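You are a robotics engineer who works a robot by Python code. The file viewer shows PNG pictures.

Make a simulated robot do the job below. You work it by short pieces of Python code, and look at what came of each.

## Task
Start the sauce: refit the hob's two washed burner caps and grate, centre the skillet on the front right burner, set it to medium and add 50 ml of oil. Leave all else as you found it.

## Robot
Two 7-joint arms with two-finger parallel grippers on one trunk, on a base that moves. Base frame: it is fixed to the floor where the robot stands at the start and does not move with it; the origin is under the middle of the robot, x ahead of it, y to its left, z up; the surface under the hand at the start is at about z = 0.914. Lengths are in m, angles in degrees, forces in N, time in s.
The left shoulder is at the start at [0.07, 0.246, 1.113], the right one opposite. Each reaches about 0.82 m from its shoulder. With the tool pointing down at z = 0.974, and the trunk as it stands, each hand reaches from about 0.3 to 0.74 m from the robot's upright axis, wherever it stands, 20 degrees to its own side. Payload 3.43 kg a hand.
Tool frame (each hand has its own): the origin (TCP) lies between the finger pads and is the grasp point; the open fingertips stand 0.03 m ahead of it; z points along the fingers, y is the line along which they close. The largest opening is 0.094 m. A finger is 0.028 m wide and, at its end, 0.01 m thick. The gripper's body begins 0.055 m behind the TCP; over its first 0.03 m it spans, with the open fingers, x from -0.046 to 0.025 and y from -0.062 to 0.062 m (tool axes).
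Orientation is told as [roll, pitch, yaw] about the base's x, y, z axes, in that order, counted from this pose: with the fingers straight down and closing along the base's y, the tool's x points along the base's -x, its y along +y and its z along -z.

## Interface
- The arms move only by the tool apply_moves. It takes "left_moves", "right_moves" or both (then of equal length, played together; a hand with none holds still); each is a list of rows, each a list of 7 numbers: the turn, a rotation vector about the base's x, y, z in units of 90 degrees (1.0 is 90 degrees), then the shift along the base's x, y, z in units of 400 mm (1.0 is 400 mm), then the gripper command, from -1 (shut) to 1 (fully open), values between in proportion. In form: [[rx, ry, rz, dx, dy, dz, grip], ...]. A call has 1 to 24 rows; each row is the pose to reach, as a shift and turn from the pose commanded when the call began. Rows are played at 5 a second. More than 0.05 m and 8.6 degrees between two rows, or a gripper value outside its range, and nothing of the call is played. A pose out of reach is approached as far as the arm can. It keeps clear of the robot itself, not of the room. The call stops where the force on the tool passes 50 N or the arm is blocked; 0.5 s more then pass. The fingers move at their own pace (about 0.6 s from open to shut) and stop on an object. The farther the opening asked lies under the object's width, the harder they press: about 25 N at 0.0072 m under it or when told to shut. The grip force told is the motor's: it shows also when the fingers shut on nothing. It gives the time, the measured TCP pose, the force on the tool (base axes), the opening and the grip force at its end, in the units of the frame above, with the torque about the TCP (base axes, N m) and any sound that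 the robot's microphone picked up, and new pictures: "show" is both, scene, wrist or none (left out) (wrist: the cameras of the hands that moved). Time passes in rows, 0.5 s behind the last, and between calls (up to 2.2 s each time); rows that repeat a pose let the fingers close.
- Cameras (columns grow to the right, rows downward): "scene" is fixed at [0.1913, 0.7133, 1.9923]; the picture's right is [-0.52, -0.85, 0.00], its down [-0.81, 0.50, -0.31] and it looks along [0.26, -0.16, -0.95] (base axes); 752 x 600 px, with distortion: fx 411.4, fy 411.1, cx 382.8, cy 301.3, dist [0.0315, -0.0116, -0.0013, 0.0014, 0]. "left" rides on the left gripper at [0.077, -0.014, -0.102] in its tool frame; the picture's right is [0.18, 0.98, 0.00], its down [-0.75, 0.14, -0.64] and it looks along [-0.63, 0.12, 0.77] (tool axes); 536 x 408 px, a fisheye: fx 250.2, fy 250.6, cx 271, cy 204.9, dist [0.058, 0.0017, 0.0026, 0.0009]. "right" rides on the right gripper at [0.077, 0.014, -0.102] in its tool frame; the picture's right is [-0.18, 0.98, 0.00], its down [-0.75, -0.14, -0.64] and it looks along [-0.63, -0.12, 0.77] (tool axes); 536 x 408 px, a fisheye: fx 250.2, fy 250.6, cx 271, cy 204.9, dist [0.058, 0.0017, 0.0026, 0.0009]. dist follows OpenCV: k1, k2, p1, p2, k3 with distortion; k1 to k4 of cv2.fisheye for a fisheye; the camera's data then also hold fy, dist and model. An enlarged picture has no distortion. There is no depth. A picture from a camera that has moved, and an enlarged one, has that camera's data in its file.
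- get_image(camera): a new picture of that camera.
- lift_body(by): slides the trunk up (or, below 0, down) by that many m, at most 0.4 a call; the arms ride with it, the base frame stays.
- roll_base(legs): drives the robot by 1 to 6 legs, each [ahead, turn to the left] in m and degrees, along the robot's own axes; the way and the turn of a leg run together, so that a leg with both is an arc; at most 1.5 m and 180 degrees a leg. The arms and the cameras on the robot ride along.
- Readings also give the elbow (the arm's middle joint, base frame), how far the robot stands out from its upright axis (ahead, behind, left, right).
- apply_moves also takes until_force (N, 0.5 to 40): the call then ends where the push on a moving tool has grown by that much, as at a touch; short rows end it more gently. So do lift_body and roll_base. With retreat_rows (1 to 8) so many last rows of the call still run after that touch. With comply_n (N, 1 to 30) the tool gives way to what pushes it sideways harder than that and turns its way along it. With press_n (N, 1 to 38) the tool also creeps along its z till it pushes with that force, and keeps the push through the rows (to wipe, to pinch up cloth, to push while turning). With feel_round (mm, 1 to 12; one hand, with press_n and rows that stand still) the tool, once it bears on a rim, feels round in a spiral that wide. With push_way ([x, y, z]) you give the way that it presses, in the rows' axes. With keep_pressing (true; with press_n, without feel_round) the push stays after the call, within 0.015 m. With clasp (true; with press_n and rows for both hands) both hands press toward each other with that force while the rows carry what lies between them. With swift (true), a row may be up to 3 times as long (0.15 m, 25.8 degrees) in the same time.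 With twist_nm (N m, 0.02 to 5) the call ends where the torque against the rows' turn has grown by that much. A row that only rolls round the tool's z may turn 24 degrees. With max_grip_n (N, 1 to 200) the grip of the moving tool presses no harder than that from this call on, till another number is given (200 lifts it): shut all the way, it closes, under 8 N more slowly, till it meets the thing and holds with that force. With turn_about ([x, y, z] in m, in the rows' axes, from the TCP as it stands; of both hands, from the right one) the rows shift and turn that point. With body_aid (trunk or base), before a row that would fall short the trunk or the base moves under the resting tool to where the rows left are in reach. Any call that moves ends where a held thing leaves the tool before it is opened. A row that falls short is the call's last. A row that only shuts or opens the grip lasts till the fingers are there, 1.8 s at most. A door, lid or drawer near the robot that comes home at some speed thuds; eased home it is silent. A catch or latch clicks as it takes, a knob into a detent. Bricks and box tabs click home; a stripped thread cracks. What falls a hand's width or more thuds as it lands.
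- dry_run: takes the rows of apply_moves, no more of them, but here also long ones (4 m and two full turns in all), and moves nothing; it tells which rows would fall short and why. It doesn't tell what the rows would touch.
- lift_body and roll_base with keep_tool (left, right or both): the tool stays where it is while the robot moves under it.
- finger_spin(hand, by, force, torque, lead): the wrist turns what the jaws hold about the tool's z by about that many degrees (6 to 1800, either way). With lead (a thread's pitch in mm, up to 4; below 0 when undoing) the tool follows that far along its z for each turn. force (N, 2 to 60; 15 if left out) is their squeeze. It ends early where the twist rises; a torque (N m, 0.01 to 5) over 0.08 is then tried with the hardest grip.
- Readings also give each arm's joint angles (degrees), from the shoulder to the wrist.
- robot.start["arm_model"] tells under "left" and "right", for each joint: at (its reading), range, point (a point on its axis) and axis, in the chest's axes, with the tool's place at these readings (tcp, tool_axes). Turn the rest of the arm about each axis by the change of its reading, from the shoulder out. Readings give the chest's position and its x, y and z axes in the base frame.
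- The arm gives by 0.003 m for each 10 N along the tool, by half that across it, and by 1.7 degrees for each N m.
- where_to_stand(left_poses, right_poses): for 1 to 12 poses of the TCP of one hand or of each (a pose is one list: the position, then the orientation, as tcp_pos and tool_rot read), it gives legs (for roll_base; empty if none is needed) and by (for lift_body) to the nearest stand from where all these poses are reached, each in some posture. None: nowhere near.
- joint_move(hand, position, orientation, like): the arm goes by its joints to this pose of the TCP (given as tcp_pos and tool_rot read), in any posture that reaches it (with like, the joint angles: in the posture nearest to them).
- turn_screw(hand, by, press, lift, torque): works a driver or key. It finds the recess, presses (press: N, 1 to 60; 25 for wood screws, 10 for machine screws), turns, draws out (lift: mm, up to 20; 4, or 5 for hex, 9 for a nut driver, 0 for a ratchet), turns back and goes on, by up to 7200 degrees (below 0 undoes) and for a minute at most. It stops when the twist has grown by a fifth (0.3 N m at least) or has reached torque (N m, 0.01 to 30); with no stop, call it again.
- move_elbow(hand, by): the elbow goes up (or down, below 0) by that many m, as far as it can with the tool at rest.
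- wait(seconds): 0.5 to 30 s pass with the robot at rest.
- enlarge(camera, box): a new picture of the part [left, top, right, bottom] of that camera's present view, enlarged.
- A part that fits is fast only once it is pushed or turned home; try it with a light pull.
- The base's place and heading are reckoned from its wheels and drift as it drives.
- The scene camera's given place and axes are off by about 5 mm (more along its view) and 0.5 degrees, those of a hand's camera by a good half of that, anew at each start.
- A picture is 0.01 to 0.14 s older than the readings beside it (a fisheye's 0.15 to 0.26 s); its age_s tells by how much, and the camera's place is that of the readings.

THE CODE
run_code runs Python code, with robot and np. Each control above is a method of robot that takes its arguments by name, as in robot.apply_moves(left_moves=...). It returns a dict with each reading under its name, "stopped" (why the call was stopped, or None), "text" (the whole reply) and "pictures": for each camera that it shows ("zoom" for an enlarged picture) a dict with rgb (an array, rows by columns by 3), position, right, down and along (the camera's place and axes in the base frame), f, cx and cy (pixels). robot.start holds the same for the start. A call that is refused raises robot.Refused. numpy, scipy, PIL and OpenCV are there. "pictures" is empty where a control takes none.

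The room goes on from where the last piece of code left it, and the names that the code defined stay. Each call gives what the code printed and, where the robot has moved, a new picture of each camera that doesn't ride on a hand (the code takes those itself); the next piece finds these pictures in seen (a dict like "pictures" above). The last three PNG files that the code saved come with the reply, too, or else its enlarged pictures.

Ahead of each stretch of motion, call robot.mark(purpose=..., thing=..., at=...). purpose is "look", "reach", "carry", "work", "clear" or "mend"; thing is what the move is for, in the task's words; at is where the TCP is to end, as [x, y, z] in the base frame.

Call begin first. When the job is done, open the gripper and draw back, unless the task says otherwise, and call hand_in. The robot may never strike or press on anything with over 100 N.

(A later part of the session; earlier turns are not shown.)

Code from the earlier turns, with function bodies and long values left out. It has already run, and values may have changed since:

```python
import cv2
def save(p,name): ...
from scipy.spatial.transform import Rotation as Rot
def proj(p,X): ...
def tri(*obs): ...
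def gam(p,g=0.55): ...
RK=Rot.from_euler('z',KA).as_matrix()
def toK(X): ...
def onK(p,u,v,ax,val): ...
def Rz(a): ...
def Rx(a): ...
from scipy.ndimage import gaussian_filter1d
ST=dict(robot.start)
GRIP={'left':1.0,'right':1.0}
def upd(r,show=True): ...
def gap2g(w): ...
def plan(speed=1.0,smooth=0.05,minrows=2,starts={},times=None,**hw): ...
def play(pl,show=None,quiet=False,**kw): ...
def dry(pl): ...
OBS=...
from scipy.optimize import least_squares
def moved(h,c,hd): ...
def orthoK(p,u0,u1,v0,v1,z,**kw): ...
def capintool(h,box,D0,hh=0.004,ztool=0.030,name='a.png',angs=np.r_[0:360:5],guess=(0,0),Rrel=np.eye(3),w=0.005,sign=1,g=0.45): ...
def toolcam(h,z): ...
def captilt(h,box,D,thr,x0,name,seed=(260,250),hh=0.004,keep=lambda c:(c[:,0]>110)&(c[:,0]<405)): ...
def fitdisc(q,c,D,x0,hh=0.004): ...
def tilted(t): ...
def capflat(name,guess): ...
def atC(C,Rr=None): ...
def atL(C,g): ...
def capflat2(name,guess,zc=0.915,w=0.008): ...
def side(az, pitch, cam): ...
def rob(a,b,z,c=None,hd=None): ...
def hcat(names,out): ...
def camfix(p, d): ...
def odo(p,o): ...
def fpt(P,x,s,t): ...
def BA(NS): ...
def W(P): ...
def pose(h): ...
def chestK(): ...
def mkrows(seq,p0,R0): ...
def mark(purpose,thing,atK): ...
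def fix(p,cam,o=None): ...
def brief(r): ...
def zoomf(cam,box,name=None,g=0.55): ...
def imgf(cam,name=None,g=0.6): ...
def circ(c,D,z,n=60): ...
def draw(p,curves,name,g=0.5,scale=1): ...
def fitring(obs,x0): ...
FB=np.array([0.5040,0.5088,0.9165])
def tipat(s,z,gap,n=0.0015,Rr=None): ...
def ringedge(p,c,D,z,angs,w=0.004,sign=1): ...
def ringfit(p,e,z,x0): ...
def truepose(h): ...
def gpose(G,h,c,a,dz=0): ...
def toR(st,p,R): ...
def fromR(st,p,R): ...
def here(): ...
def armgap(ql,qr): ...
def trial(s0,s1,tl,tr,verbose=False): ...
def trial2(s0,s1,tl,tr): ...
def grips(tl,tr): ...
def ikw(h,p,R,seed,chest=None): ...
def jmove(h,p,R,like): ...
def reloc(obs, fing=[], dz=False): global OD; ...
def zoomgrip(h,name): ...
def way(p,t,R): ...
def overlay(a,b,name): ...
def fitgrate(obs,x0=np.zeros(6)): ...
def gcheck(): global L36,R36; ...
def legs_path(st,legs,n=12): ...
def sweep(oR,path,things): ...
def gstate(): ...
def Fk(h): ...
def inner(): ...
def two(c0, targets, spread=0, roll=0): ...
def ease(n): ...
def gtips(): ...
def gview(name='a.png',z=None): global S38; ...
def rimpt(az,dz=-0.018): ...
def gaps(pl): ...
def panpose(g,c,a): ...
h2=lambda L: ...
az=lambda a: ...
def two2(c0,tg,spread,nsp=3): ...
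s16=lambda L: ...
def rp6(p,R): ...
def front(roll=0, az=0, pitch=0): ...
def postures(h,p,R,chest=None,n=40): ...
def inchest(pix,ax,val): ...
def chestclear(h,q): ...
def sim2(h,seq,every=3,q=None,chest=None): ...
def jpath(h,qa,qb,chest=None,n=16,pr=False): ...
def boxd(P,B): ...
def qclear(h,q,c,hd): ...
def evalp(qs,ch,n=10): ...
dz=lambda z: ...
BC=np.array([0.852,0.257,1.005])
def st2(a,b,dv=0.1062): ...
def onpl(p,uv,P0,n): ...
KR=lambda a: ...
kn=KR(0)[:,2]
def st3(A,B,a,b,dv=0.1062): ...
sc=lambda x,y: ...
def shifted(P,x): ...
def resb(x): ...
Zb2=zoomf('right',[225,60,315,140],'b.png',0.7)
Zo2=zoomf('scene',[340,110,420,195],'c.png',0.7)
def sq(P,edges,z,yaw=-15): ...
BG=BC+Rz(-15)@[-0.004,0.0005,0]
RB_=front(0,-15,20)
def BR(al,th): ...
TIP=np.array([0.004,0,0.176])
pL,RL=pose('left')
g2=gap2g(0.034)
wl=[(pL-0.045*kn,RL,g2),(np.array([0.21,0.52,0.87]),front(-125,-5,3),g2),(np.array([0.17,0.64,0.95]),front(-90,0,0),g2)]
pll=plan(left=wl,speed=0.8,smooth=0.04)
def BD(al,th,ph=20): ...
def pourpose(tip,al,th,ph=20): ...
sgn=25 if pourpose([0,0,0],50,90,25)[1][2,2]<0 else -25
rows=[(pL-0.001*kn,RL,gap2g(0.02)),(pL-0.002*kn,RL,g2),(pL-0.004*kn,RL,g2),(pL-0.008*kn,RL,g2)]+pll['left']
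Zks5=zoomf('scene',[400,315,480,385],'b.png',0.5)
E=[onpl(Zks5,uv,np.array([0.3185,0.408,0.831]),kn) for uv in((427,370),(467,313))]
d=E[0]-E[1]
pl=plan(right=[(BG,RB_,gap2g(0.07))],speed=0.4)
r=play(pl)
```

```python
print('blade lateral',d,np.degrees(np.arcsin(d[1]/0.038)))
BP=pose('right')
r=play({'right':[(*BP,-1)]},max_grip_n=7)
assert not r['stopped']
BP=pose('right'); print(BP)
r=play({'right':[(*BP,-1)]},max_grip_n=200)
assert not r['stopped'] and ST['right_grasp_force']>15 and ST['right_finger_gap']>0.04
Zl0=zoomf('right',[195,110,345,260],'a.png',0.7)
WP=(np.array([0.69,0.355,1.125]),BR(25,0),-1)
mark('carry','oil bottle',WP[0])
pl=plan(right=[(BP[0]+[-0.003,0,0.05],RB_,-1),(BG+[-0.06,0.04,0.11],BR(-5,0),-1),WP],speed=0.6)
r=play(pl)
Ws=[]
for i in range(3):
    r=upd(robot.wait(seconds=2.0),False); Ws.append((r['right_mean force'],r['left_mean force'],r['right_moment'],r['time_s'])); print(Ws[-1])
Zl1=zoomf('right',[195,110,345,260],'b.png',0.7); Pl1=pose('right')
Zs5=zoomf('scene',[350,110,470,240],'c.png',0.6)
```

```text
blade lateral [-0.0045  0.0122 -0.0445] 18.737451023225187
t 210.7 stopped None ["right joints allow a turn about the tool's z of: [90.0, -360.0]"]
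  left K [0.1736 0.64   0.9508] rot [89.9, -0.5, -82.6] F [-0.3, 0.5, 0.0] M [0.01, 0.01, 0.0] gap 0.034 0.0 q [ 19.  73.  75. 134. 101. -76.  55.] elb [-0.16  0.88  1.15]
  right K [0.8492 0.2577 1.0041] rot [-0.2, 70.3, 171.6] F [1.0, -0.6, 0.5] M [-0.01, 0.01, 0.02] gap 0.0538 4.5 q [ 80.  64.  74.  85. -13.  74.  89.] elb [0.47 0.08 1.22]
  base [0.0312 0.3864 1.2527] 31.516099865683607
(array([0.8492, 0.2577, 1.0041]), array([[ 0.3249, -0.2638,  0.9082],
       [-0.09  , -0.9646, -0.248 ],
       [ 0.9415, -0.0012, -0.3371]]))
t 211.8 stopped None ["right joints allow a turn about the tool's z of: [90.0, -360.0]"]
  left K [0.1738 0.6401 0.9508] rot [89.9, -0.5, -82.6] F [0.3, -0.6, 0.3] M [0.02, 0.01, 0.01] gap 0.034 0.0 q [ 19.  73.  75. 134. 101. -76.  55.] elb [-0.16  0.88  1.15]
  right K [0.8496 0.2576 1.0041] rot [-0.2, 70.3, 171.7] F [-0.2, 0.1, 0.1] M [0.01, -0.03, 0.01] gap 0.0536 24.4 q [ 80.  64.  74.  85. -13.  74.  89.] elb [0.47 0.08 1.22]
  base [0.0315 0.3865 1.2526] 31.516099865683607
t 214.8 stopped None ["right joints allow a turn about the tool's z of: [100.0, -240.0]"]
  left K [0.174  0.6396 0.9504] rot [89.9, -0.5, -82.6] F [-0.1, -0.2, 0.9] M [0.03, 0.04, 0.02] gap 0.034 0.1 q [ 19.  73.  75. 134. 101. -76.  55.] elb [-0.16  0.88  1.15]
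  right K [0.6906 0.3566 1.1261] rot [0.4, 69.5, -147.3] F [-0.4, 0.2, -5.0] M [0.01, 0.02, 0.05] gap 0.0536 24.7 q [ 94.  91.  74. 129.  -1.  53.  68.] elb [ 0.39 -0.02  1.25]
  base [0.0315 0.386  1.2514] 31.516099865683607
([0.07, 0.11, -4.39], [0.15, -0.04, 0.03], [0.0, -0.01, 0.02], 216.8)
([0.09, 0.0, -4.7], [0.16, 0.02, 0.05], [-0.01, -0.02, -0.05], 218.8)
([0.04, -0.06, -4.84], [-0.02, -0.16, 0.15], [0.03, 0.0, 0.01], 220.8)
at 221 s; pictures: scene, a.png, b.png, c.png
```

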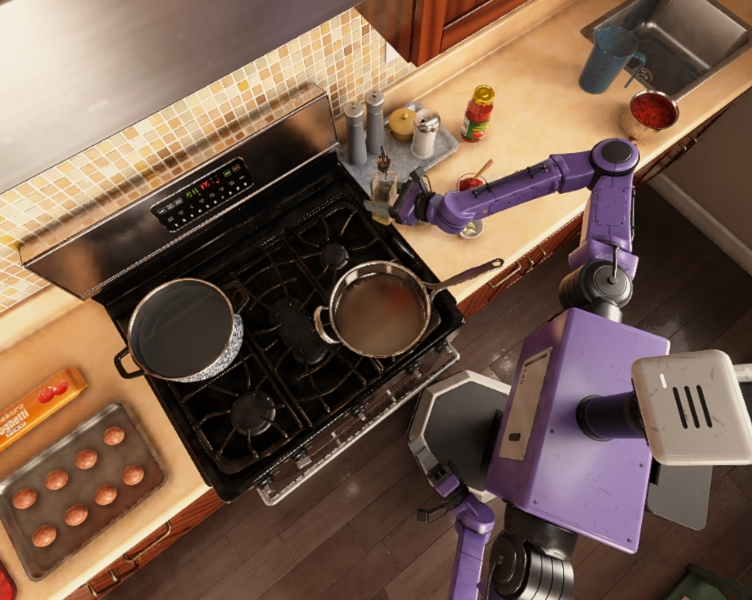

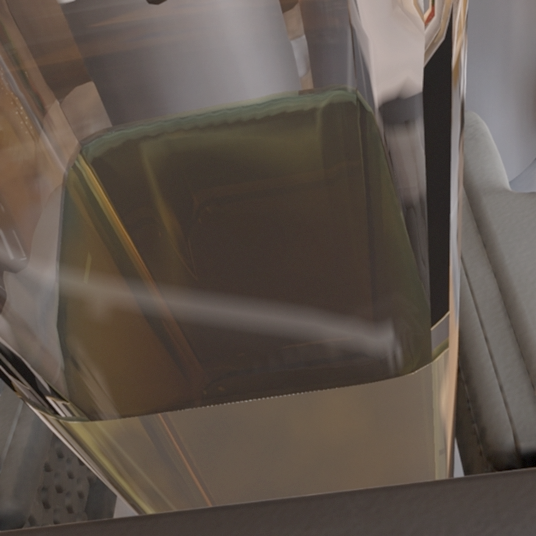

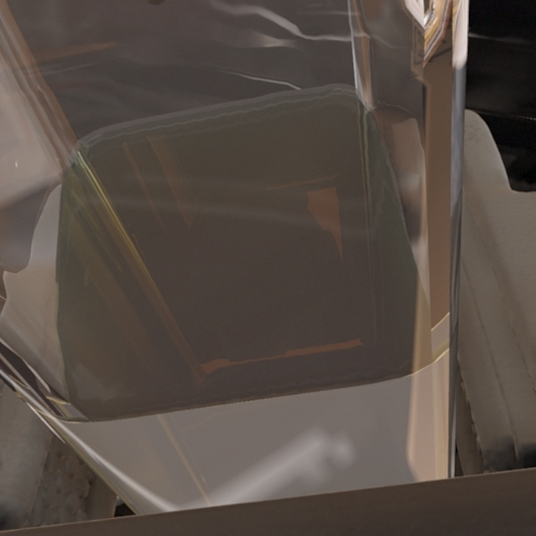

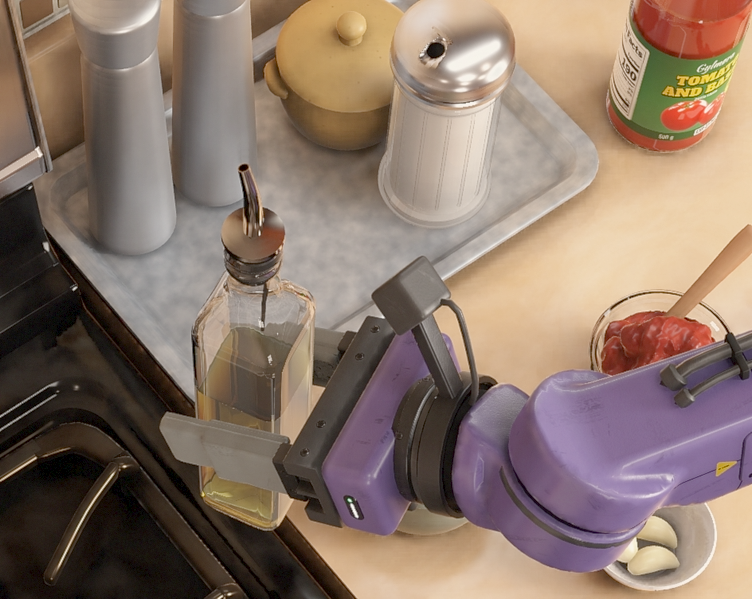

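```python
pB,RB0=BP
# bottle frame (x forward, y left, z up at the grasp) in tool axes
A_tb=RB0.T@Rz(-15.3)
def toBot(X,P): return A_tb.T@(P[1].T@(np.array(X)-P[0]))
def fromBot(x,P): return P[0]+P[1]@A_tb@np.array(x)
outl=[(58,270),(62,190),(70,162),(83,142),(110,127),(150,117),(220,104),(300,89),(340,87),(362,95),(378,118),(400,200),(415,262),(430,320),(432,355),(415,372),(380,381),(300,393),(240,401),(160,413),(100,420),(75,410),(64,380),(58,320)]
def area(P): x,y=P[:,0],P[:,1]; return abs(np.sum(x*np.roll(y,-1)-y*np.roll(x,-1)))/2
for z in(1.019,1.022,1.025,1.028):
    X=np.array([toBot(onK(Zl0,*uv,2,z),BP) for uv in outl]); print(z,X.min(0),X.max(0),(X.max(0)-X.min(0))[:2],area(X)*1e4, 'outer R',toBot(onK(Zl0,459,305,2,z),BP))
# the same corners from the two right-hand places give the height
for a,b in(((114,228),(83,142)),((369,177),(364,96)),((413,360),(428,363)),((110,415),(77,412))):
    t=tri((Zb2,*a),(Zl0,*b)); print(toK(t[0]),t[1])
outs=[(281,318),(284,310),(293,304),(330,291),(366,277),(378,276),(386,284),(402,320),(418,355),(419,363),(410,370),(370,385),(333,397),(320,396),(311,387),(295,352)]
for z in(1.022,1.028):
    X=np.array([toBot(onK(Zo2,*uv,2,z),BP) for uv in outs]); print(z,(X.max(0)-X.min(0))[:2],area(X)*1e4)
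o=orthoK(Zl0,0.815,0.885,0.222,0.292,1.023,res=0.0001,grid=0.01,g=0.6,name='a.png')
o=orthoK(Zo2,0.82,0.89,0.22,0.29,1.025,res=0.0001,grid=0.01,g=0.6,name='b.png')
```

```text
1.019 [-0.0267 -0.0206  0.0149] [0.0239 0.0285 0.0149] [0.0506 0.0491] 23.141332847601486 outer R [-0.0175 -0.0244  0.0149]
1.022 [-0.0283 -0.0204  0.0179] [0.0207 0.0271 0.0179] [0.0489 0.0475] 21.60193649786117 outer R [-0.0194 -0.024   0.0179]
1.025 [-0.0298 -0.0201  0.0209] [0.0174 0.0257 0.0209] [0.0472 0.0458] 20.115518905450344 outer R [-0.0212 -0.0236  0.0209]
1.028 [-0.0313 -0.0199  0.0239] [0.0142 0.0242 0.0239] [0.0455 0.0441] 18.682080070368748 outer R [-0.023  -0.0233  0.0239]
[0.8569 0.2745 1.0361] [0.0001, 0.0001]
[0.8454 0.2408 1.0377] [0.0009, 0.0009]
[0.8126 0.2476 1.0338] [0.0009, 0.0009]
[0.8233 0.2844 1.0328] [0.0008, 0.0008]
1.022 [0.0471 0.0452] 20.11200841709139
1.028 [0.0468 0.0449] 19.86503561664984
at 221 s; pictures: a.png, b.png
```

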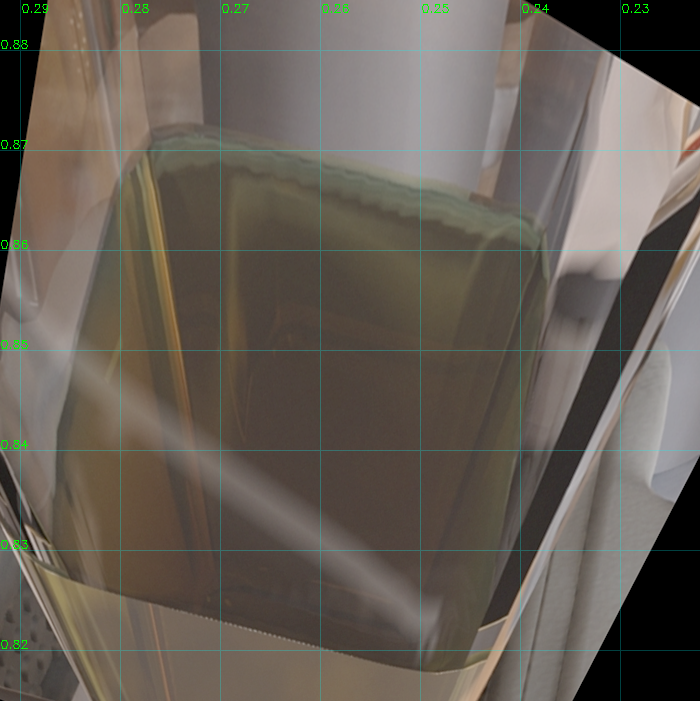

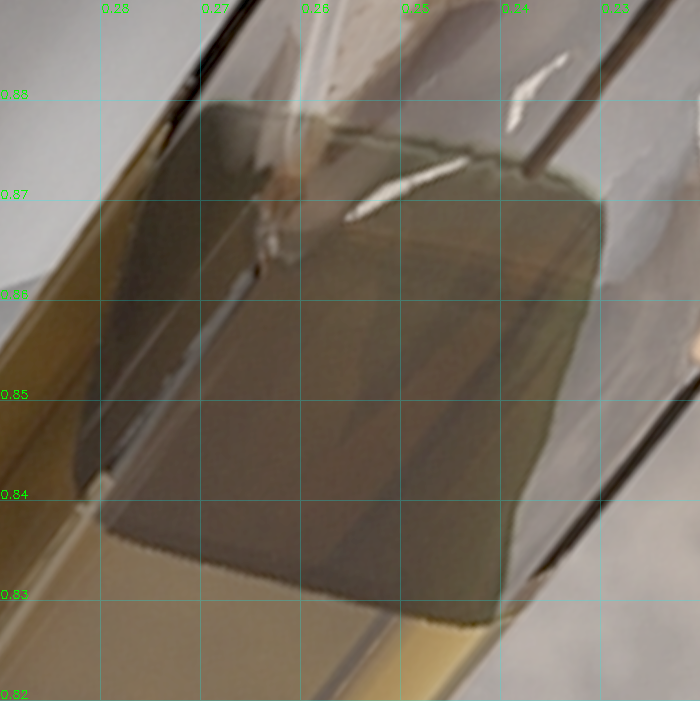

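```python
TIP=np.array([0.002,-0.001,0.177]); AL=50
def PP(th):
    D=BD(AL,th,25); off=D@TIP
    back=np.interp(th,[40,70,120,140],[0.045,0.035,0.03,0.02])
    xy=FB[:2]-back*az(AL+90)[:2]-off[:2]
    z=np.interp(th,[0,100,120,140],[1.112,1.105,1.122,1.155])
    return np.r_[xy,z],D@A_tb.T,-1
for th in(50,70,90,110,120,130): p,R,_=PP(th); print(th,p,fromBot(TIP,(p,R)),fromBot([0,0,-0.088],(p,R)))
mark('work','oil into the skillet',PP(120)[0])
pl=plan(right=[PP(50)],speed=0.8)
q=sim2('right',pl['right'],3); sim2('right',[PP(t) for t in range(50,131,8)],2,q=q)
dry({'right':pl['right']+[PP(t) for t in range(50,131,8)]})
r=play(pl)
P50=pose('right')
Zl2=zoomf('right',[150,60,400,290],'a.png',0.7)
Zs6=zoomf('scene',[320,200,470,360])
draw(Zs6,[[fromBot(TIP,P50)]],'b.png',0.6)
ZL=zoomf('left',[250,80,390,250],'c.png',0.7)
```

```text
50 [0.6383 0.3932 1.1085] [0.5359 0.482  1.2223] [0.69   0.3498 1.0519]
70 [0.6568 0.3777 1.1071] [0.5308 0.4863 1.1677] [0.7201 0.3245 1.077 ]
90 [0.6634 0.3721 1.1057] [0.5293 0.4876 1.1058] [0.7308 0.3155 1.1057]
110 [0.6537 0.3802 1.1135] [0.5277 0.4889 1.053 ] [0.7171 0.3271 1.1436]
120 [0.643  0.3893 1.122 ] [0.527  0.4895 1.0336] [0.7014 0.3403 1.166 ]
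130 [0.6256 0.4038 1.1385] [0.5232 0.4927 1.0248] [0.6773 0.3605 1.1951]
0 [0.689 0.358 1.126] [ 94.  91.  74. 130.  -0.  52.  65.] err 0.000 elb [ 0.39 -0.02  1.25] chest (0.241, 'fore') {}
3 [0.676 0.367 1.121] [ 94.  93.  75. 130.   5.  43.  49.] err 0.000 elb [ 0.38 -0.03  1.24] chest (0.241, 'fore') {}
6 [0.662 0.376 1.117] [ 93.  94.  76. 130.  16.  36.  26.] err 0.000 elb [ 0.38 -0.03  1.24] chest (0.243, 'fore') {}
9 [0.649 0.386 1.112] [ 91.  94.  79. 130.  32.  34.  -3.] err 0.000 elb [ 0.38 -0.03  1.25] chest (0.245, 'fore') {}
12 [0.638 0.393 1.108] [ 91.  93.  81. 130.  44.  35. -25.] err 0.000 elb [ 0.38 -0.03  1.25] chest (0.246, 'fore') {}
0 [0.638 0.393 1.108] [ 91.  93.  81. 130.  44.  35. -25.] err 0.000 elb [ 0.38 -0.03  1.25] chest (0.246, 'fore') {}
2 [0.654 0.38  1.107] [ 90.  93.  81. 130.  27.  42. -28.] err 0.000 elb [ 0.39 -0.03  1.25] chest (0.241, 'fore') {}
4 [0.663 0.373 1.106] [ 89.  91.  79. 132.   9.  49. -30.] err 0.000 elb [ 0.39 -0.02  1.25] chest (0.231, 'fore') {}
6 [0.662 0.374 1.105] [ 87.  89.  77. 133. -10.  59. -34.] err 0.000 elb [ 0.4  -0.02  1.24] chest (0.214, 'fore') {}
8 [0.65  0.383 1.117] [ 85.  85.  76. 136. -26.  72. -44.] err 0.000 elb [ 0.41 -0.    1.24] chest (0.191, 'fore') {}
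10 [0.626 0.404 1.138] [ 85.  79.  74. 139. -40.  87. -60.] err 0.000 elb [0.43 0.02 1.24] chest (0.162, 'fore') {'panh2': (0.03, 'cam')}
24 rows: every row is in reach
t 223.8 stopped None ["right joints allow a turn about the tool's z of: [200.0, -140.0]"]
  left K [0.1741 0.6397 0.9504] rot [89.9, -0.5, -82.6] F [-0.3, 0.7, 0.1] M [0.0, -0.01, -0.01] gap 0.034 0.0 q [ 19.  73.  75. 134. 101. -76.  55.] elb [-0.16  0.88  1.15]
  right K [0.6367 0.3924 1.1062] rot [52.9, 30.2, -53.4] F [0.4, 0.3, -5.0] M [0.03, -0.02, 0.03] gap 0.0536 25.0 q [ 92.  93.  80. 130.  44.  35. -26.] elb [ 0.38 -0.03  1.25]
  base [0.0316 0.3862 1.2514] 31.516099865683607
at 224 s; pictures: scene, a.png, b.png, c.png
```

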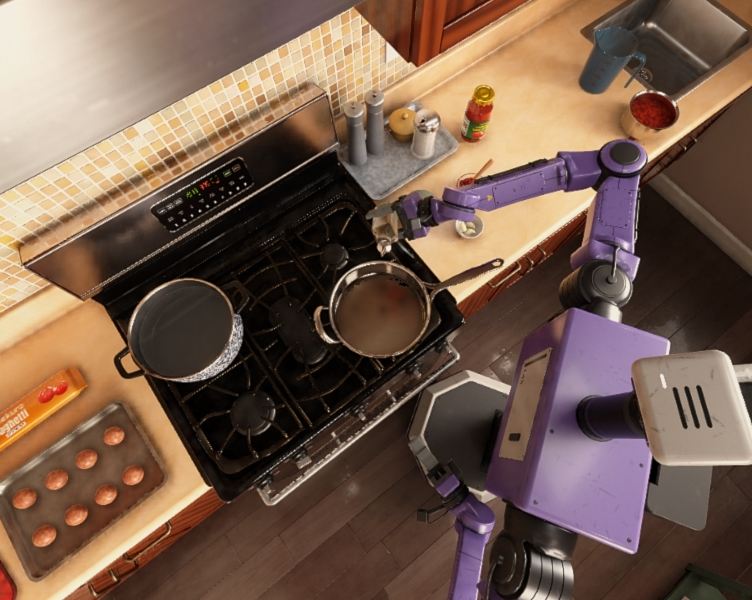

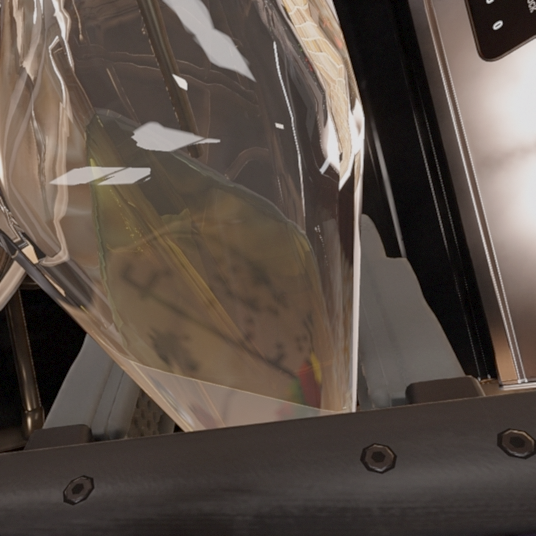

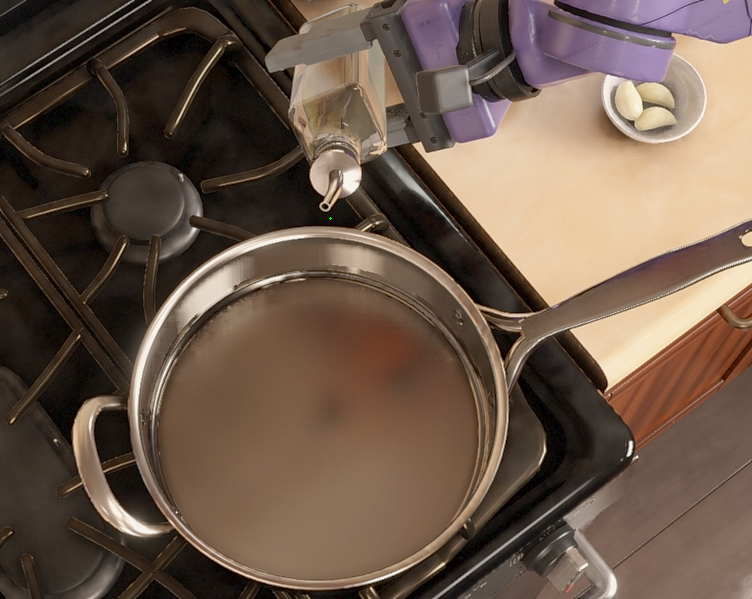

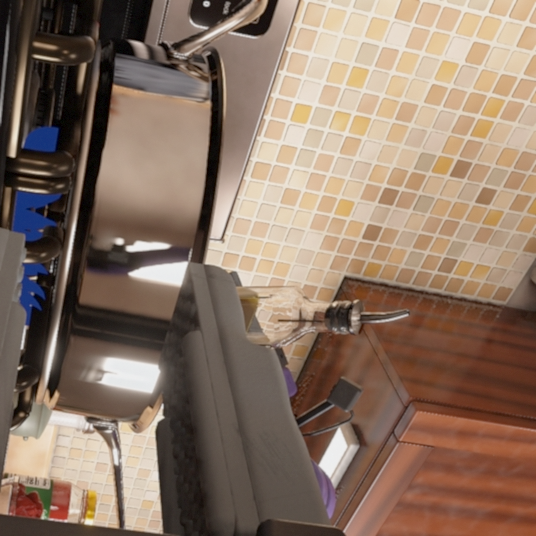

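```python
def tiltrows(a,b,n=10):
    w=np.minimum(1,np.minimum(np.arange(n)+1,n-np.arange(n))/2.); s=np.cumsum(w)/w.sum(); return [PP(a+(b-a)*x) for x in s]
TL=[ST['time_s']]
try:
    r=play({'right':tiltrows(50,120)},quiet=True); TL.append(r['time_s']); P120=pose('right')
    Zr120=zoomf('right',[150,60,400,290]); Zs120=zoomf('scene',[320,200,470,360])
finally:
    r=play({'right':tiltrows(120,50)}); TL.append(r['time_s'])
print(TL)
P50b=pose('right')
Zl3=zoomf('right',[150,60,400,290]); Zs7=zoomf('scene',[320,200,470,360])
save(np.hstack([gam(Zl2,0.7),gam(Zl3,0.7),gam(Zr120,0.7)]),'a.png')
save(gam(Zs120,0.6),'b.png'); save(gam(Zs7,0.6),'c.png')
```

```text
t 229.6 stopped None ["right joints allow a turn about the tool's z of: [200.0, -140.0]"]
  left K [0.1741 0.6396 0.9504] rot [89.9, -0.5, -82.6] F [0.4, 0.1, -0.5] M [0.0, -0.01, -0.02] gap 0.034 0.0 q [ 19.  74.  75. 135. 101. -76.  55.] elb [-0.15  0.88  1.14]
  right K [0.6388 0.3924 1.1096] rot [53.0, 29.9, -53.8] F [-0.6, 1.0, -3.3] M [0.05, 0.05, 0.02] gap 0.0536 24.8 q [ 96.  94.  77. 130.  45.  36. -26.] elb [ 0.38 -0.03  1.24]
  base [0.0309 0.386  1.2472] 31.516099865683607
[223.8, 226.2, 229.6]
at 230 s; pictures: scene, a.png, b.png, c.png
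```

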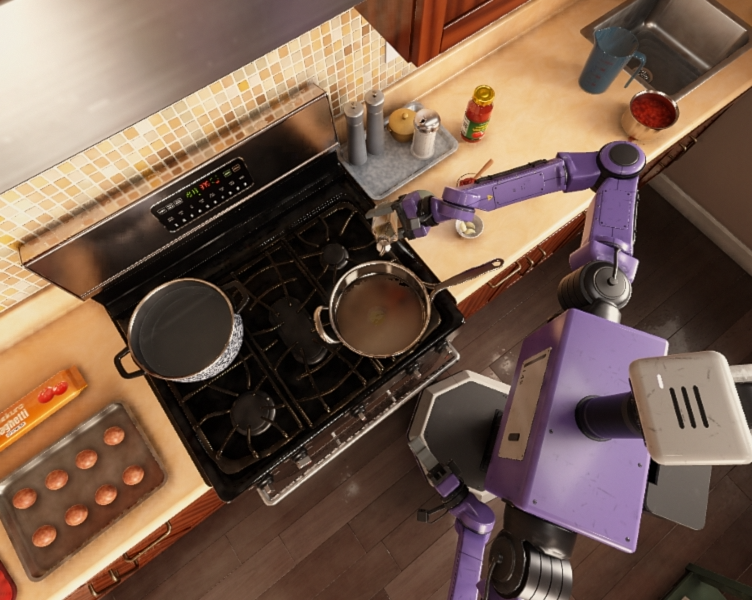

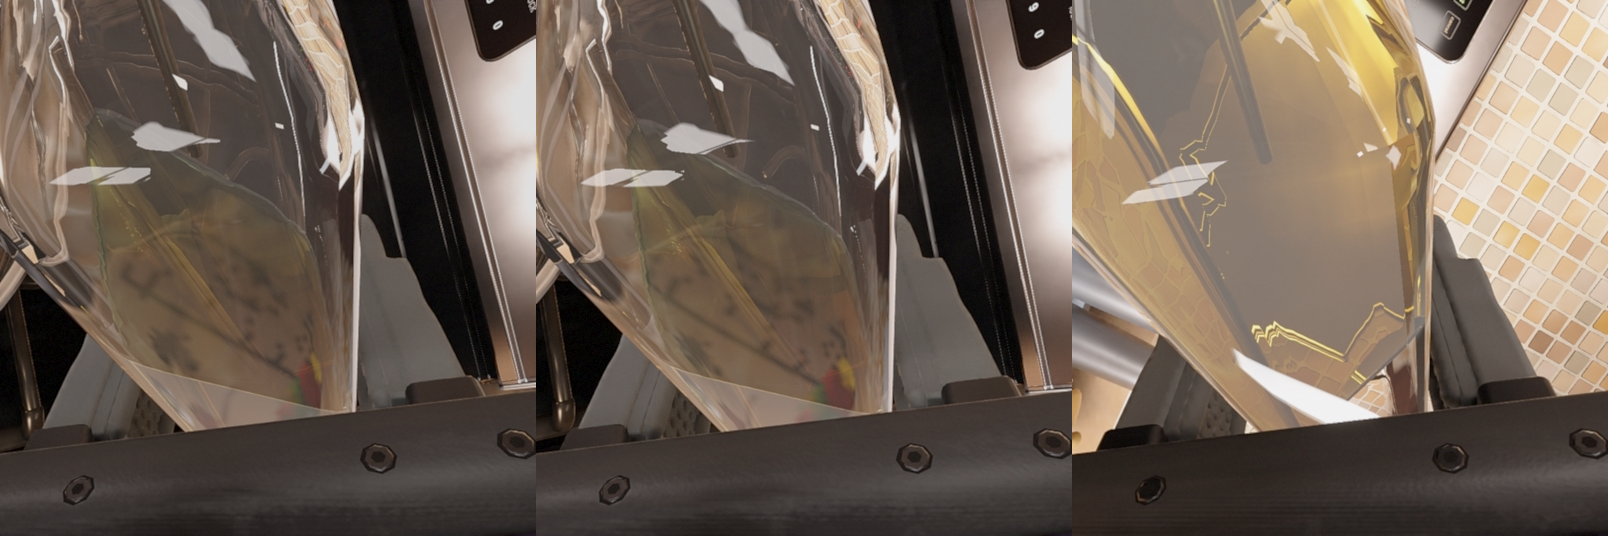

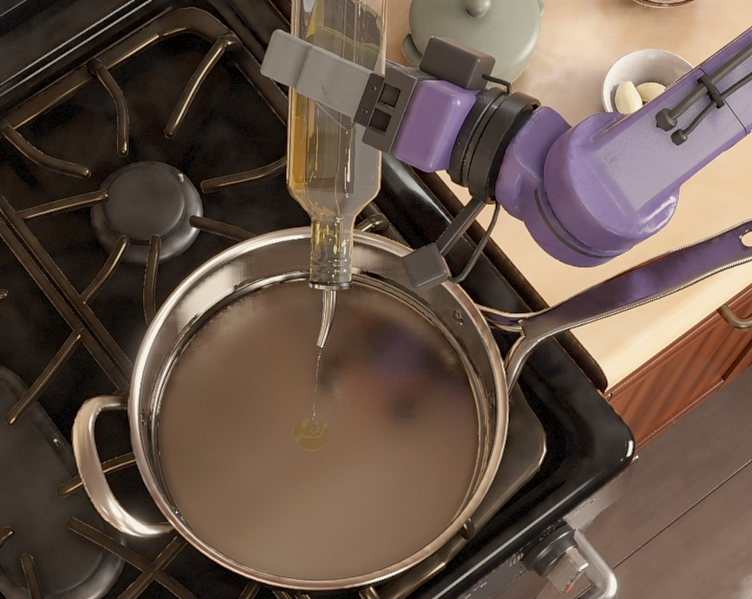

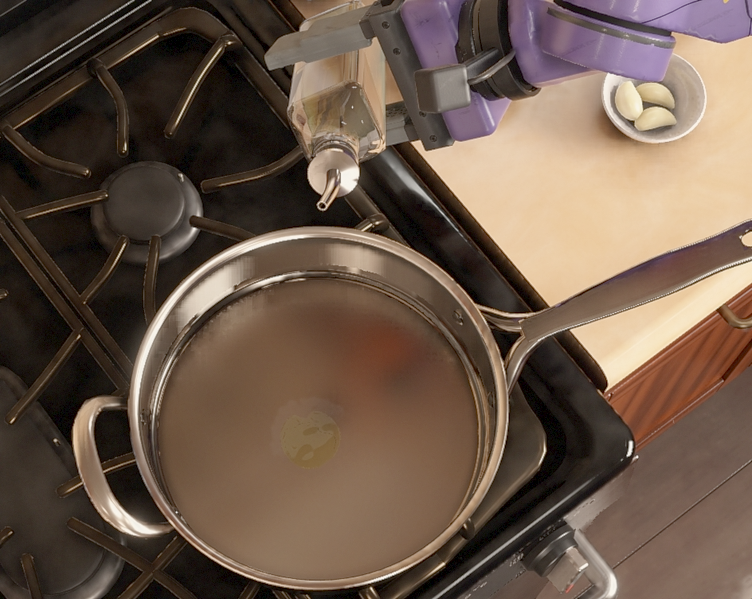

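```python
def lineedge(Z,a,b,w=9,sign=1,n=40):
    im=cv2.GaussianBlur(gam(Z,0.7).astype(np.float32).mean(2),(0,0),1.0); out=[]
    for t in np.linspace(0,1,n):
        x=a[0]+t*(b[0]-a[0]); y=a[1]+t*(b[1]-a[1]); ys=np.arange(y-w,y+w,0.05).astype(np.float32)
        v=cv2.remap(im,np.full((1,len(ys)),x,np.float32),ys[None],cv2.INTER_CUBIC)[0]; g=gaussian_filter1d(np.gradient(v),10); out.append((x,ys[np.argmax(sign*g)]))
    out=np.array(out); f=least_squares(lambda k:np.polyval(k,out[:,0])-out[:,1],np.polyfit(*out.T,1),loss='soft_l1',f_scale=0.3)
    return [(x,np.polyval(f.x,x)) for x in(a[0],(a[0]+b[0])/2,b[0])],np.median(abs(f.fun))
XF,XB=-0.0303,0.0163
def level(Z,P,pts,xw):
    # height on the bottle's axis of the level surface through these wall points
    B=P[1]@A_tb; up=B.T@[0,0,1]; out=[]
    for uv in pts:
        x=toBot(onpl(Z,uv,fromBot([xw,0,0],P),B[:,0]),P); out.append((x-np.array([-0.007,0.0025,0]))@up/up[2])
    return np.array(out)
Zl3b=zoomf('right',[150,60,400,290]); P50c=pose('right')
for Z,P,a,b in((Zl0,BP,(140,415),(370,382)),(Zl1,Pl1,(140,415),(370,382)),(Zl2,P50,(160,371),(310,407)),(Zl3,P50b,(160,373),(310,409)),(Zl3b,P50c,(160,373),(310,409))):
    pts,e=lineedge(Z,a,b); print(np.round(pts,2).tolist(),round(e,2),level(Z,P,pts,XF)*1000,(P[1]@A_tb)[2])
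Zs8=zoomf('scene',[355,295,405,335]); orthoK(Zs8,0.45,0.54,0.49,0.58,0.953,res=0.00015,grid=0.01,g=0.7,name='a.png')
for AL in(50,60):
    def PP(th):
        D=BD(AL,th,25); off=D@TIP
        back=np.interp(th,[40,70,120,150],[0.045,0.035,0.03,0.025])
        xy=FB[:2]-back*az(AL+90)[:2]-off[:2]
        z=np.interp(th,[0,100,120,135,150],[1.112,1.107,1.126,1.155,1.18])
        return np.r_[xy,z],D@A_tb.T,-1
    print(AL,fromBot(TIP,PP(150)[:2])); sim2('right',[PP(t) for t in range(50,151,5)],4); dry({'right':[PP(t) for t in range(50,151,5)]})
```

```text
[[140.0, 415.06], [255.0, 398.72], [370.0, 382.38]] 0.24 [22.0361 22.2816 22.5179] [-0. -0.  1.]
[[140.0, 415.85], [255.0, 399.67], [370.0, 383.49]] 0.12 [25.1725 25.3192 25.4609] [-0.014  -0.003   0.9999]
[[160.0, 369.93], [235.0, 388.04], [310.0, 406.15]] 0.05 [33.1032 33.233  33.3944] [-0.3212 -0.6901  0.6485]
[[160.0, 374.06], [235.0, 391.46], [310.0, 408.85]] 0.07 [30.5225 31.0211 31.6375] [-0.3231 -0.6931  0.6444]
[[160.0, 374.07], [235.0, 391.46], [310.0, 408.85]] 0.06 [30.5195 31.0191 31.6369] [-0.3231 -0.6931  0.6444]
50 [0.5232 0.4927 1.0267]
0 [0.638 0.393 1.11 ] [ 96.  93.  77. 130.  45.  36. -27.] err 0.000 elb [ 0.38 -0.03  1.24] chest (0.246, 'fore') {}
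4 [0.657 0.378 1.108] [ 95.  93.  76. 131.  24.  44. -30.] err 0.000 elb [ 0.39 -0.03  1.24] chest (0.239, 'fore') {}
8 [0.663 0.372 1.108] [ 93.  90.  74. 133.   1.  54. -33.] err 0.000 elb [ 0.39 -0.02  1.24] chest (0.224, 'fore') {}
12 [0.654 0.38  1.116] [ 91.  86.  72. 136. -20.  68. -42.] err 0.000 elb [ 0.41 -0.01  1.24] chest (0.198, 'fore') {}
16 [0.628 0.402 1.145] [ 91.  80.  70. 139. -37.  86. -60.] err 0.000 elb [0.43 0.01 1.24] chest (0.165, 'fore') {'panh2': (0.036, 'cam')}
20 [0.59  0.434 1.18 ] [ 92.  71.  69. 142. -54. 104. -83.] err 0.000 elb [0.46 0.05 1.24] chest (0.133, 'fore') {}
21 rows: every row is in reach
60 [0.5257 0.4963 1.0267]
0 [0.656 0.418 1.11 ] [ 96.  87.  77. 120.  69.  30. -51.] err 0.000 elb [ 0.41 -0.01  1.25] chest (0.275, 'fore') {}
4 [0.677 0.406 1.108] [ 96.  87.  76. 122.  42.  33. -44.] err 0.000 elb [ 0.41 -0.01  1.24] chest (0.269, 'fore') {}
8 [0.685 0.402 1.108] [ 93.  86.  75. 125.  12.  39. -38.] err 0.000 elb [ 0.41 -0.01  1.24] chest (0.254, 'fore') {}
12 [0.674 0.408 1.116] [ 91.  84.  73. 129. -14.  51. -40.] err 0.000 elb [ 0.42 -0.    1.24] chest (0.229, 'fore') {}
16 [0.645 0.425 1.145] [ 91.  81.  72. 134. -32.  67. -53.] err 0.000 elb [0.43 0.01 1.24] chest (0.193, 'fore') {}
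20 [0.601 0.45  1.18 ] [ 91.  75.  71. 140. -48.  83. -72.] err 0.000 elb [0.45 0.03 1.24] chest (0.155, 'fore') {}
21 rows: every row is in reach
at 230 s; pictures: scene, a.png
```

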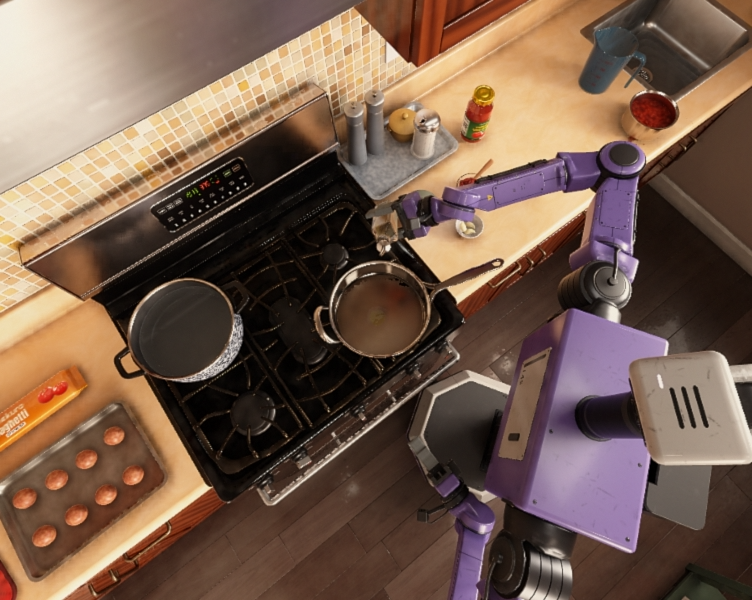

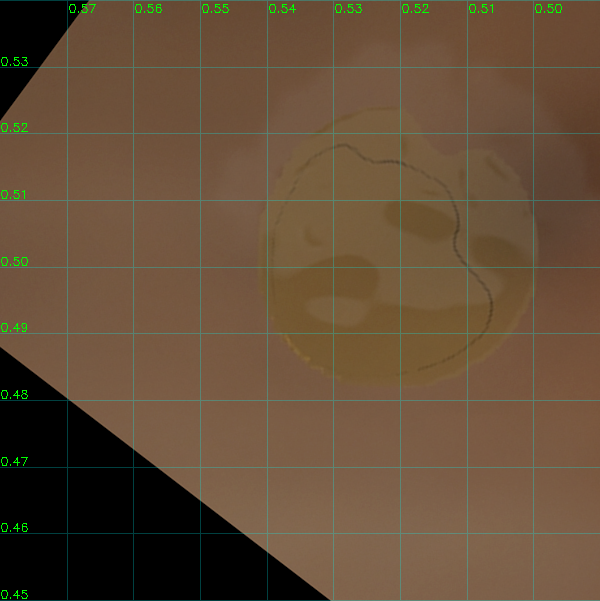

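```python
def camT(Z,box):
    # the unenlarged camera's axes, from an enlarged picture of a known box
    return np.stack([toK(Z[k]) for k in('right','down','along')],1)@ZREL[tuple(box)].T, toK(Z['position'])
Rfull=imgf('right'); C0=np.stack([toK(Rfull[k]) for k in('right','down','along')],1)
B1=(195,110,345,260); B2=(150,60,400,290); ZREL={}
for b in(B1,B2):
    Z=zoomf('right',list(b)); ZREL[b]=C0.T@np.stack([toK(Z[k]) for k in('right','down','along')],1)
for Z,b,P in((Zl0,B1,BP),(Zl1,B1,Pl1),(Zl2,B2,P50),(Zl3,B2,P50b),(Zr120,B2,P120)):
    C,o=camT(Z,b); print(P[1].T@(o-P[0]),np.degrees(Rot.from_matrix(P[1].T@C).as_rotvec()))
C,o=camT(Zl0,B1); T_o=BP[1].T@(o-BP[0]); T_R=BP[1].T@C
def toolof(Z,b): C,o=camT(Z,b); R=C@T_R.T; return o-R@T_o,R
for Z,bx,a,b,a2,b2 in((Zl0,B1,(140,415),(370,382),(130,122),(320,88)),(Zl1,B1,(140,415),(370,382),(130,122),(320,88)),(Zl2,B2,(160,371),(310,407),(190,158),(290,218)),(Zl3,B2,(160,373),(310,409),(190,161),(290,221))):
    P=toolof(Z,bx); pts,e=lineedge(Z,a,b); pb,e2=lineedge(Z,a2,b2,sign=-1); print(level(Z,P,pts,XF)*1000,level(Z,P,pb,XB)*1000,round(e2,2),(P[1]@A_tb)[2])
save(np.hstack([cv2.resize(gam(z,0.7)[90:430,70:370],None,fx=2,fy=2,interpolation=cv2.INTER_CUBIC) for z in(Zl2,Zl3)]),'a.png')
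```

```text
[ 0.0733  0.0133 -0.1026] [-28.9215 -34.9499  95.8968]
[ 0.0747  0.0116 -0.1029] [-28.7545 -34.6201  96.1112]
[ 0.0774  0.0129 -0.1015] [-29.0504 -34.6458  96.1213]
[ 0.0776  0.0111 -0.1009] [-28.8804 -34.7588  96.1341]
[ 0.0756  0.014  -0.1036] [-28.9153 -34.6142  96.1626]
[22.0444 22.2929 22.532 ] [20.3521 20.8725 21.3748] 0.99 [ 0.0002 -0.0001  0.9998]
[22.0334 22.2756 22.5089] [20.6918 20.7975 20.9003] 0.41 [-0.0084 -0.0024  0.9999]
[22.5481 22.853  23.2309] [18.7836 20.2017 21.8127] 1.47 [-0.3158 -0.6925  0.6487]
[20.1605 20.7533 21.4859] [19.2894 18.8459 18.3284] 1.78 [-0.3187 -0.6936  0.6462]
at 230 s; pictures: a.png
```

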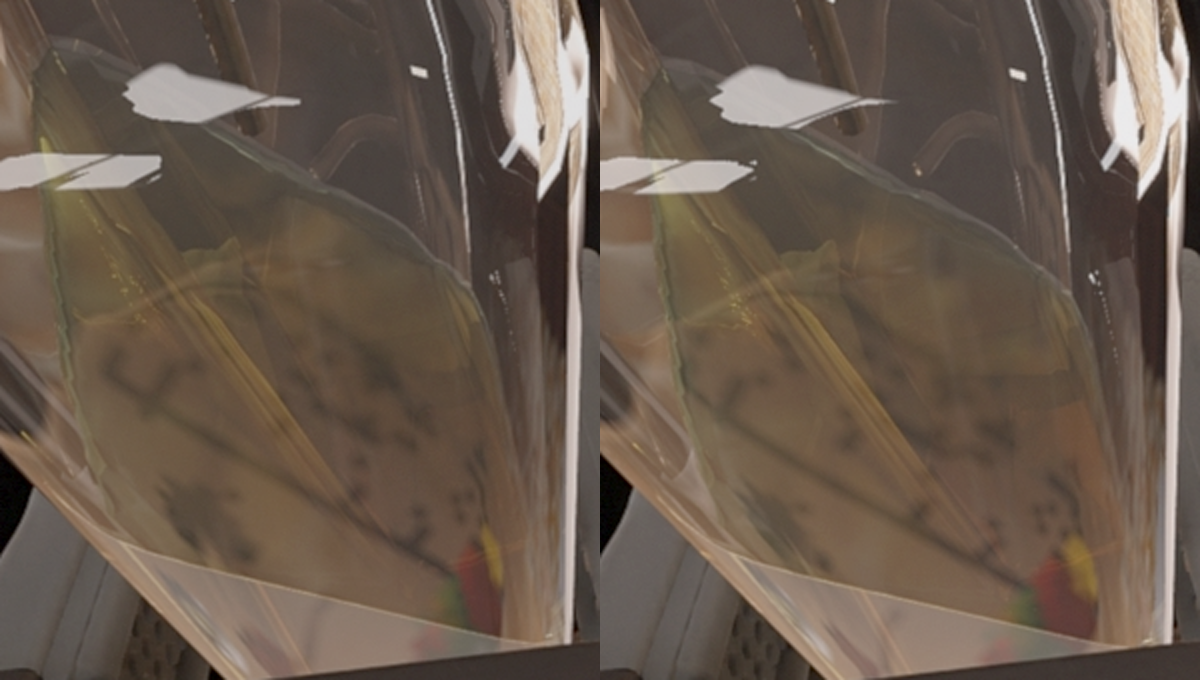

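```python
CB_=np.array([-0.007,0.0025,0])
LS=np.arange(-0.025,0.05,0.0001); YS=np.linspace(-0.015,0.019,35)
def unwrap(Z,bx,xw=XF):
    P=toolof(Z,bx); up=(P[1]@A_tb)[2]
    Y,L=np.meshgrid(YS,LS); Zb=L-((xw-CB_[0])*up[0]+(Y-CB_[1])*up[1])/up[2]
    X=np.stack([np.full_like(Y,xw),Y,Zb],-1).reshape(-1,3)@(P[1]@A_tb).T+P[0]
    uv=proj(Z,X@RK.T).astype(np.float32).reshape(*Y.shape,2)
    im=cv2.GaussianBlur(gam(Z,0.7).astype(np.float32),(0,0),0.8)
    U=cv2.remap(im,uv[...,0],uv[...,1],cv2.INTER_CUBIC)
    vis=uv[...,1]<(432-(uv[...,0]-190)*0.12-5)   # above the gripper body's edge
    return U,vis,uv
U,vis,uv=unwrap(Zr120,B2)
def gprof(U,vis):
    G=gaussian_filter1d(U,4,axis=0,order=1); n=vis.sum(1)
    return np.linalg.norm((G*vis[...,None]).sum(1),axis=1)/np.maximum(n,12)
g=gprof(U,vis); from scipy.signal import find_peaks
pk_=find_peaks(g,height=0.3)[0]; print([(round(LS[i]*1000,1),round(float(g[i]),2),int(vis[i].sum())) for i in pk_])
im=gam(Zr120,0.7).copy(); i=np.argmax(g)
for a in uv[i]: cv2.circle(im,tuple(int(round(x)) for x in a),1,(0,255,0),-1)
save(np.hstack([cv2.resize(im,(750,750)),cv2.resize(np.clip(U*vis[...,None],0,255).astype(np.uint8)[::-1],(350,750))]),'a.png')
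for Z in(Zl2,Zl3):
    U,vis,uv=unwrap(Z,B2); g=gprof(U,vis); print([(round(LS[i]*1000,1),round(float(g[i]),2)) for i in find_peaks(g,height=0.3)[0]])
```

```text
[(np.float64(-24.4), 1.57, 17), (np.float64(-21.0), 3.55, 19), (np.float64(-19.3), 1.49, 21), (np.float64(-17.9), 0.62, 21), (np.float64(-17.3), 0.65, 22), (np.float64(-12.7), 0.35, 25), (np.float64(-10.2), 0.57, 26), (np.float64(-5.7), 0.34, 29), (np.float64(-3.2), 0.44, 31), (np.float64(0.5), 0.31, 33), (np.float64(2.2), 0.56, 34), (np.float64(5.4), 0.34, 35), (np.float64(8.5), 0.34, 35), (np.float64(10.2), 0.42, 35), (np.float64(11.6), 0.5, 35), (np.float64(13.2), 0.37, 35), (np.float64(14.6), 0.48, 35), (np.float64(16.2), 0.38, 35), (np.float64(17.7), 0.54, 35), (np.float64(19.3), 0.51, 35), (np.float64(21.0), 0.54, 35), (np.float64(22.3), 0.44, 35), (np.float64(23.5), 0.49, 35), (np.float64(25.3), 0.43, 35), (np.float64(26.6), 0.31, 35), (np.float64(31.6), 0.51, 35), (np.float64(32.7), 0.5, 35), (np.float64(34.0), 0.77, 35), (np.float64(39.8), 0.31, 35), (np.float64(41.7), 0.96, 35), (np.float64(43.4), 0.86, 35), (np.float64(45.2), 0.83, 35), (np.float64(47.1), 0.67, 35), (np.float64(48.7), 0.91, 35)]
[(np.float64(21.2), 0.69), (np.float64(22.9), 3.47)]
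[(np.float64(19.0), 0.61), (np.float64(20.9), 3.35)]
at 230 s; pictures: a.png
```

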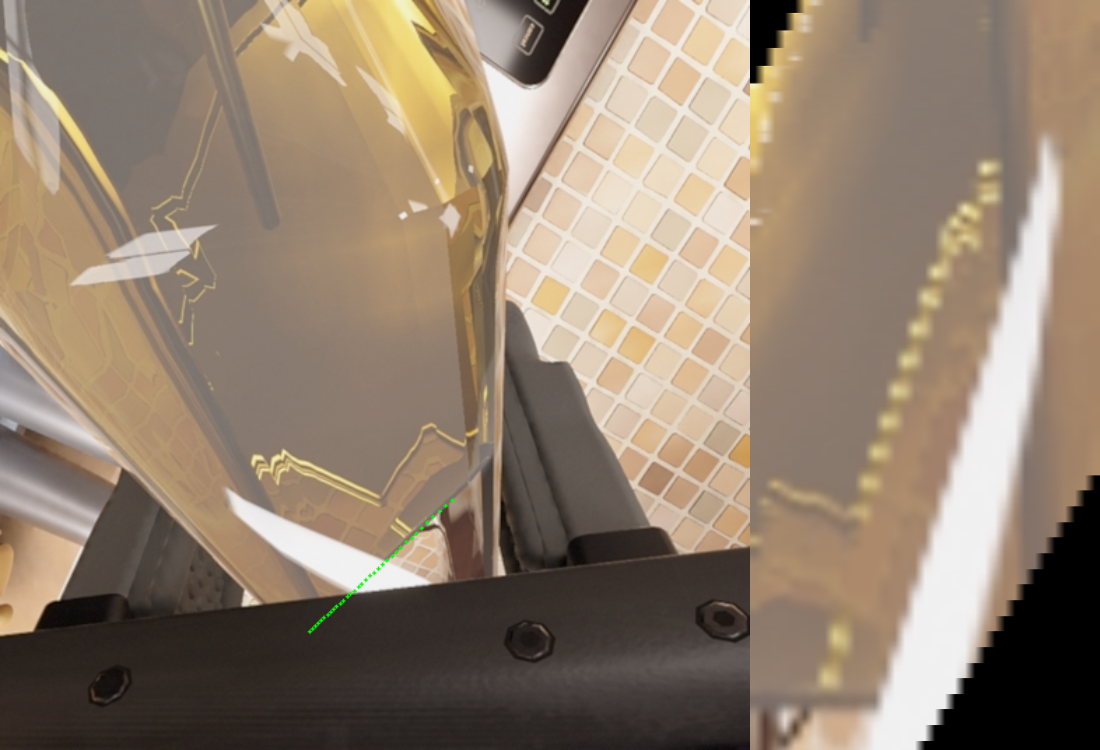

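```python
AL=50; AREA=1.95; V1=4.1; YS=np.linspace(-0.018,0.019,38); LM=LS*1000
FR=[]; TH=130
def track(FR):
    ts=np.array([f[0] for f in FR]); best=(-1,)
    for L0 in np.arange(-23.5,-16,0.25):
        for k in np.arange(0.4,2.2,0.01):
            d=k*ts; Lp=L0+d*(1-0.35*d/190); s=sum(min(np.interp(l,LM,f[2]),3) for l,f in zip(Lp,FR))
            if s>best[0]: best=(s,L0,k,Lp)
    inl=[]
    for l,f in zip(best[3],FR):
        m=abs(LM-l)<0.9; i=np.argmax(f[1]*m)
        if f[1][i]>1.2 and abs(LM[i]-l)<0.8: inl.append((f[0],LM[i]))
    return best[1],best[2],np.array(inl)
from scipy.ndimage import maximum_filter1d
hold=0; log=[]
try:
    r=play({'right':tiltrows(50,TH,11)},quiet=True); assert not r['stopped']
    t_on=r['time_s']-0.5+0.33-0.73
    while True:
        Z=zoomf('right',list(B2)); t=ST['time_s']-t_on-0.1
        g=gprof(*unwrap(Z,B2)[:2]); FR.append((t,g,maximum_filter1d(g,7),Z))
        t_stop=20.0
        if len(FR)>=4:
            L0,k,inl=track(FR)
            if len(inl)>=max(4,0.65*len(FR)) and inl[-1,0]>=FR[-2][0]:
                kk=np.polyfit(*inl[-5:].T,1); Lgoal=0.5*(L0+(50-V1)/AREA)+0.5*3.9
                t_stop=min(36,(Lgoal-kk[1])/kk[0]); log.append((round(t,1),L0,round(k,2),len(inl),round(inl[-1,1],1),round(kk[0],3),round(Lgoal,1),round(t_stop,1)))
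            else: log.append((round(t,1),'no track',L0,k,len(inl)))
        left=t_stop-(ST['time_s']-t_on)-1.05-0.55
        if left<1.6: hold=int(max(0,round(left/0.2))); break
        if len(FR)==6: Zmid=zoomf('scene',[320,200,470,360])
        r=upd(robot.wait(seconds=float(np.clip(left-1.0,0.5,2.0))),False)
finally:
    tb=ST['time_s']; pz=pose('right')
    r=play({'right':[(*pz,-1)]*hold+tiltrows(TH,50,11)})
for l in log: print(l)
print('t_on',t_on,'back from',tb,'hold',hold,'end',r['time_s'])
print([(round(f[0],1),round(LM[np.argmax(f[1])],1),round(float(f[1].max()),1)) for f in FR])
Zl4=zoomf('right',list(B2)); Zs9=zoomf('scene',[320,200,470,360],'c.png',0.6)
save(np.hstack([gam(FR[i][3],0.7) for i in(0,len(FR)//2,-1)]),'a.png'); save(np.hstack([gam(Zl2,0.7),gam(Zl4,0.7)]),'b.png')
```

```text
t 252.6 stopped None ["right joints allow a turn about the tool's z of: [200.0, -140.0]"]
  left K [0.174  0.6395 0.9504] rot [89.9, -0.5, -82.6] F [-0.9, -0.3, -0.6] M [-0.02, -0.01, -0.01] gap 0.034 0.1 q [ 19.  74.  75. 135. 101. -76.  55.] elb [-0.15  0.88  1.14]
  right K [0.6382 0.3938 1.11  ] rot [52.9, 30.0, -53.6] F [0.6, -1.1, -4.8] M [0.06, 0.01, 0.02] gap 0.0537 24.8 q [ 97.  93.  76. 129.  46.  36. -27.] elb [ 0.38 -0.03  1.24]
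  base [0.0307 0.3859 1.2471] 31.516099865683607
(8.6, np.float64(-19.25), np.float64(1.32), 4, np.float64(-8.4), np.float64(1.206), np.float64(4.1), np.float64(18.9))
(11.2, np.float64(-19.0), np.float64(1.23), 5, np.float64(-5.3), np.float64(1.199), np.float64(4.2), np.float64(19.1))
(13.9, np.float64(-19.0), np.float64(1.23), 6, np.float64(-2.3), np.float64(1.159), np.float64(4.2), np.float64(19.5))
(16.8, np.float64(-19.0), np.float64(1.23), 7, np.float64(1.0), np.float64(1.156), np.float64(4.2), np.float64(19.5))
t_on 231.40000000000003 back from 248.3 hold 5 end 252.6
[(0.8, np.float64(-17.9), 1.7), (3.3, np.float64(-14.5), 3.7), (6.0, np.float64(-11.5), 4.3), (8.6, np.float64(-8.4), 3.5), (11.2, np.float64(-5.3), 2.7), (13.9, np.float64(-2.3), 2.4), (16.8, np.float64(1.0), 2.0)]
at 253 s; pictures: scene, c.png, a.png, b.png
```

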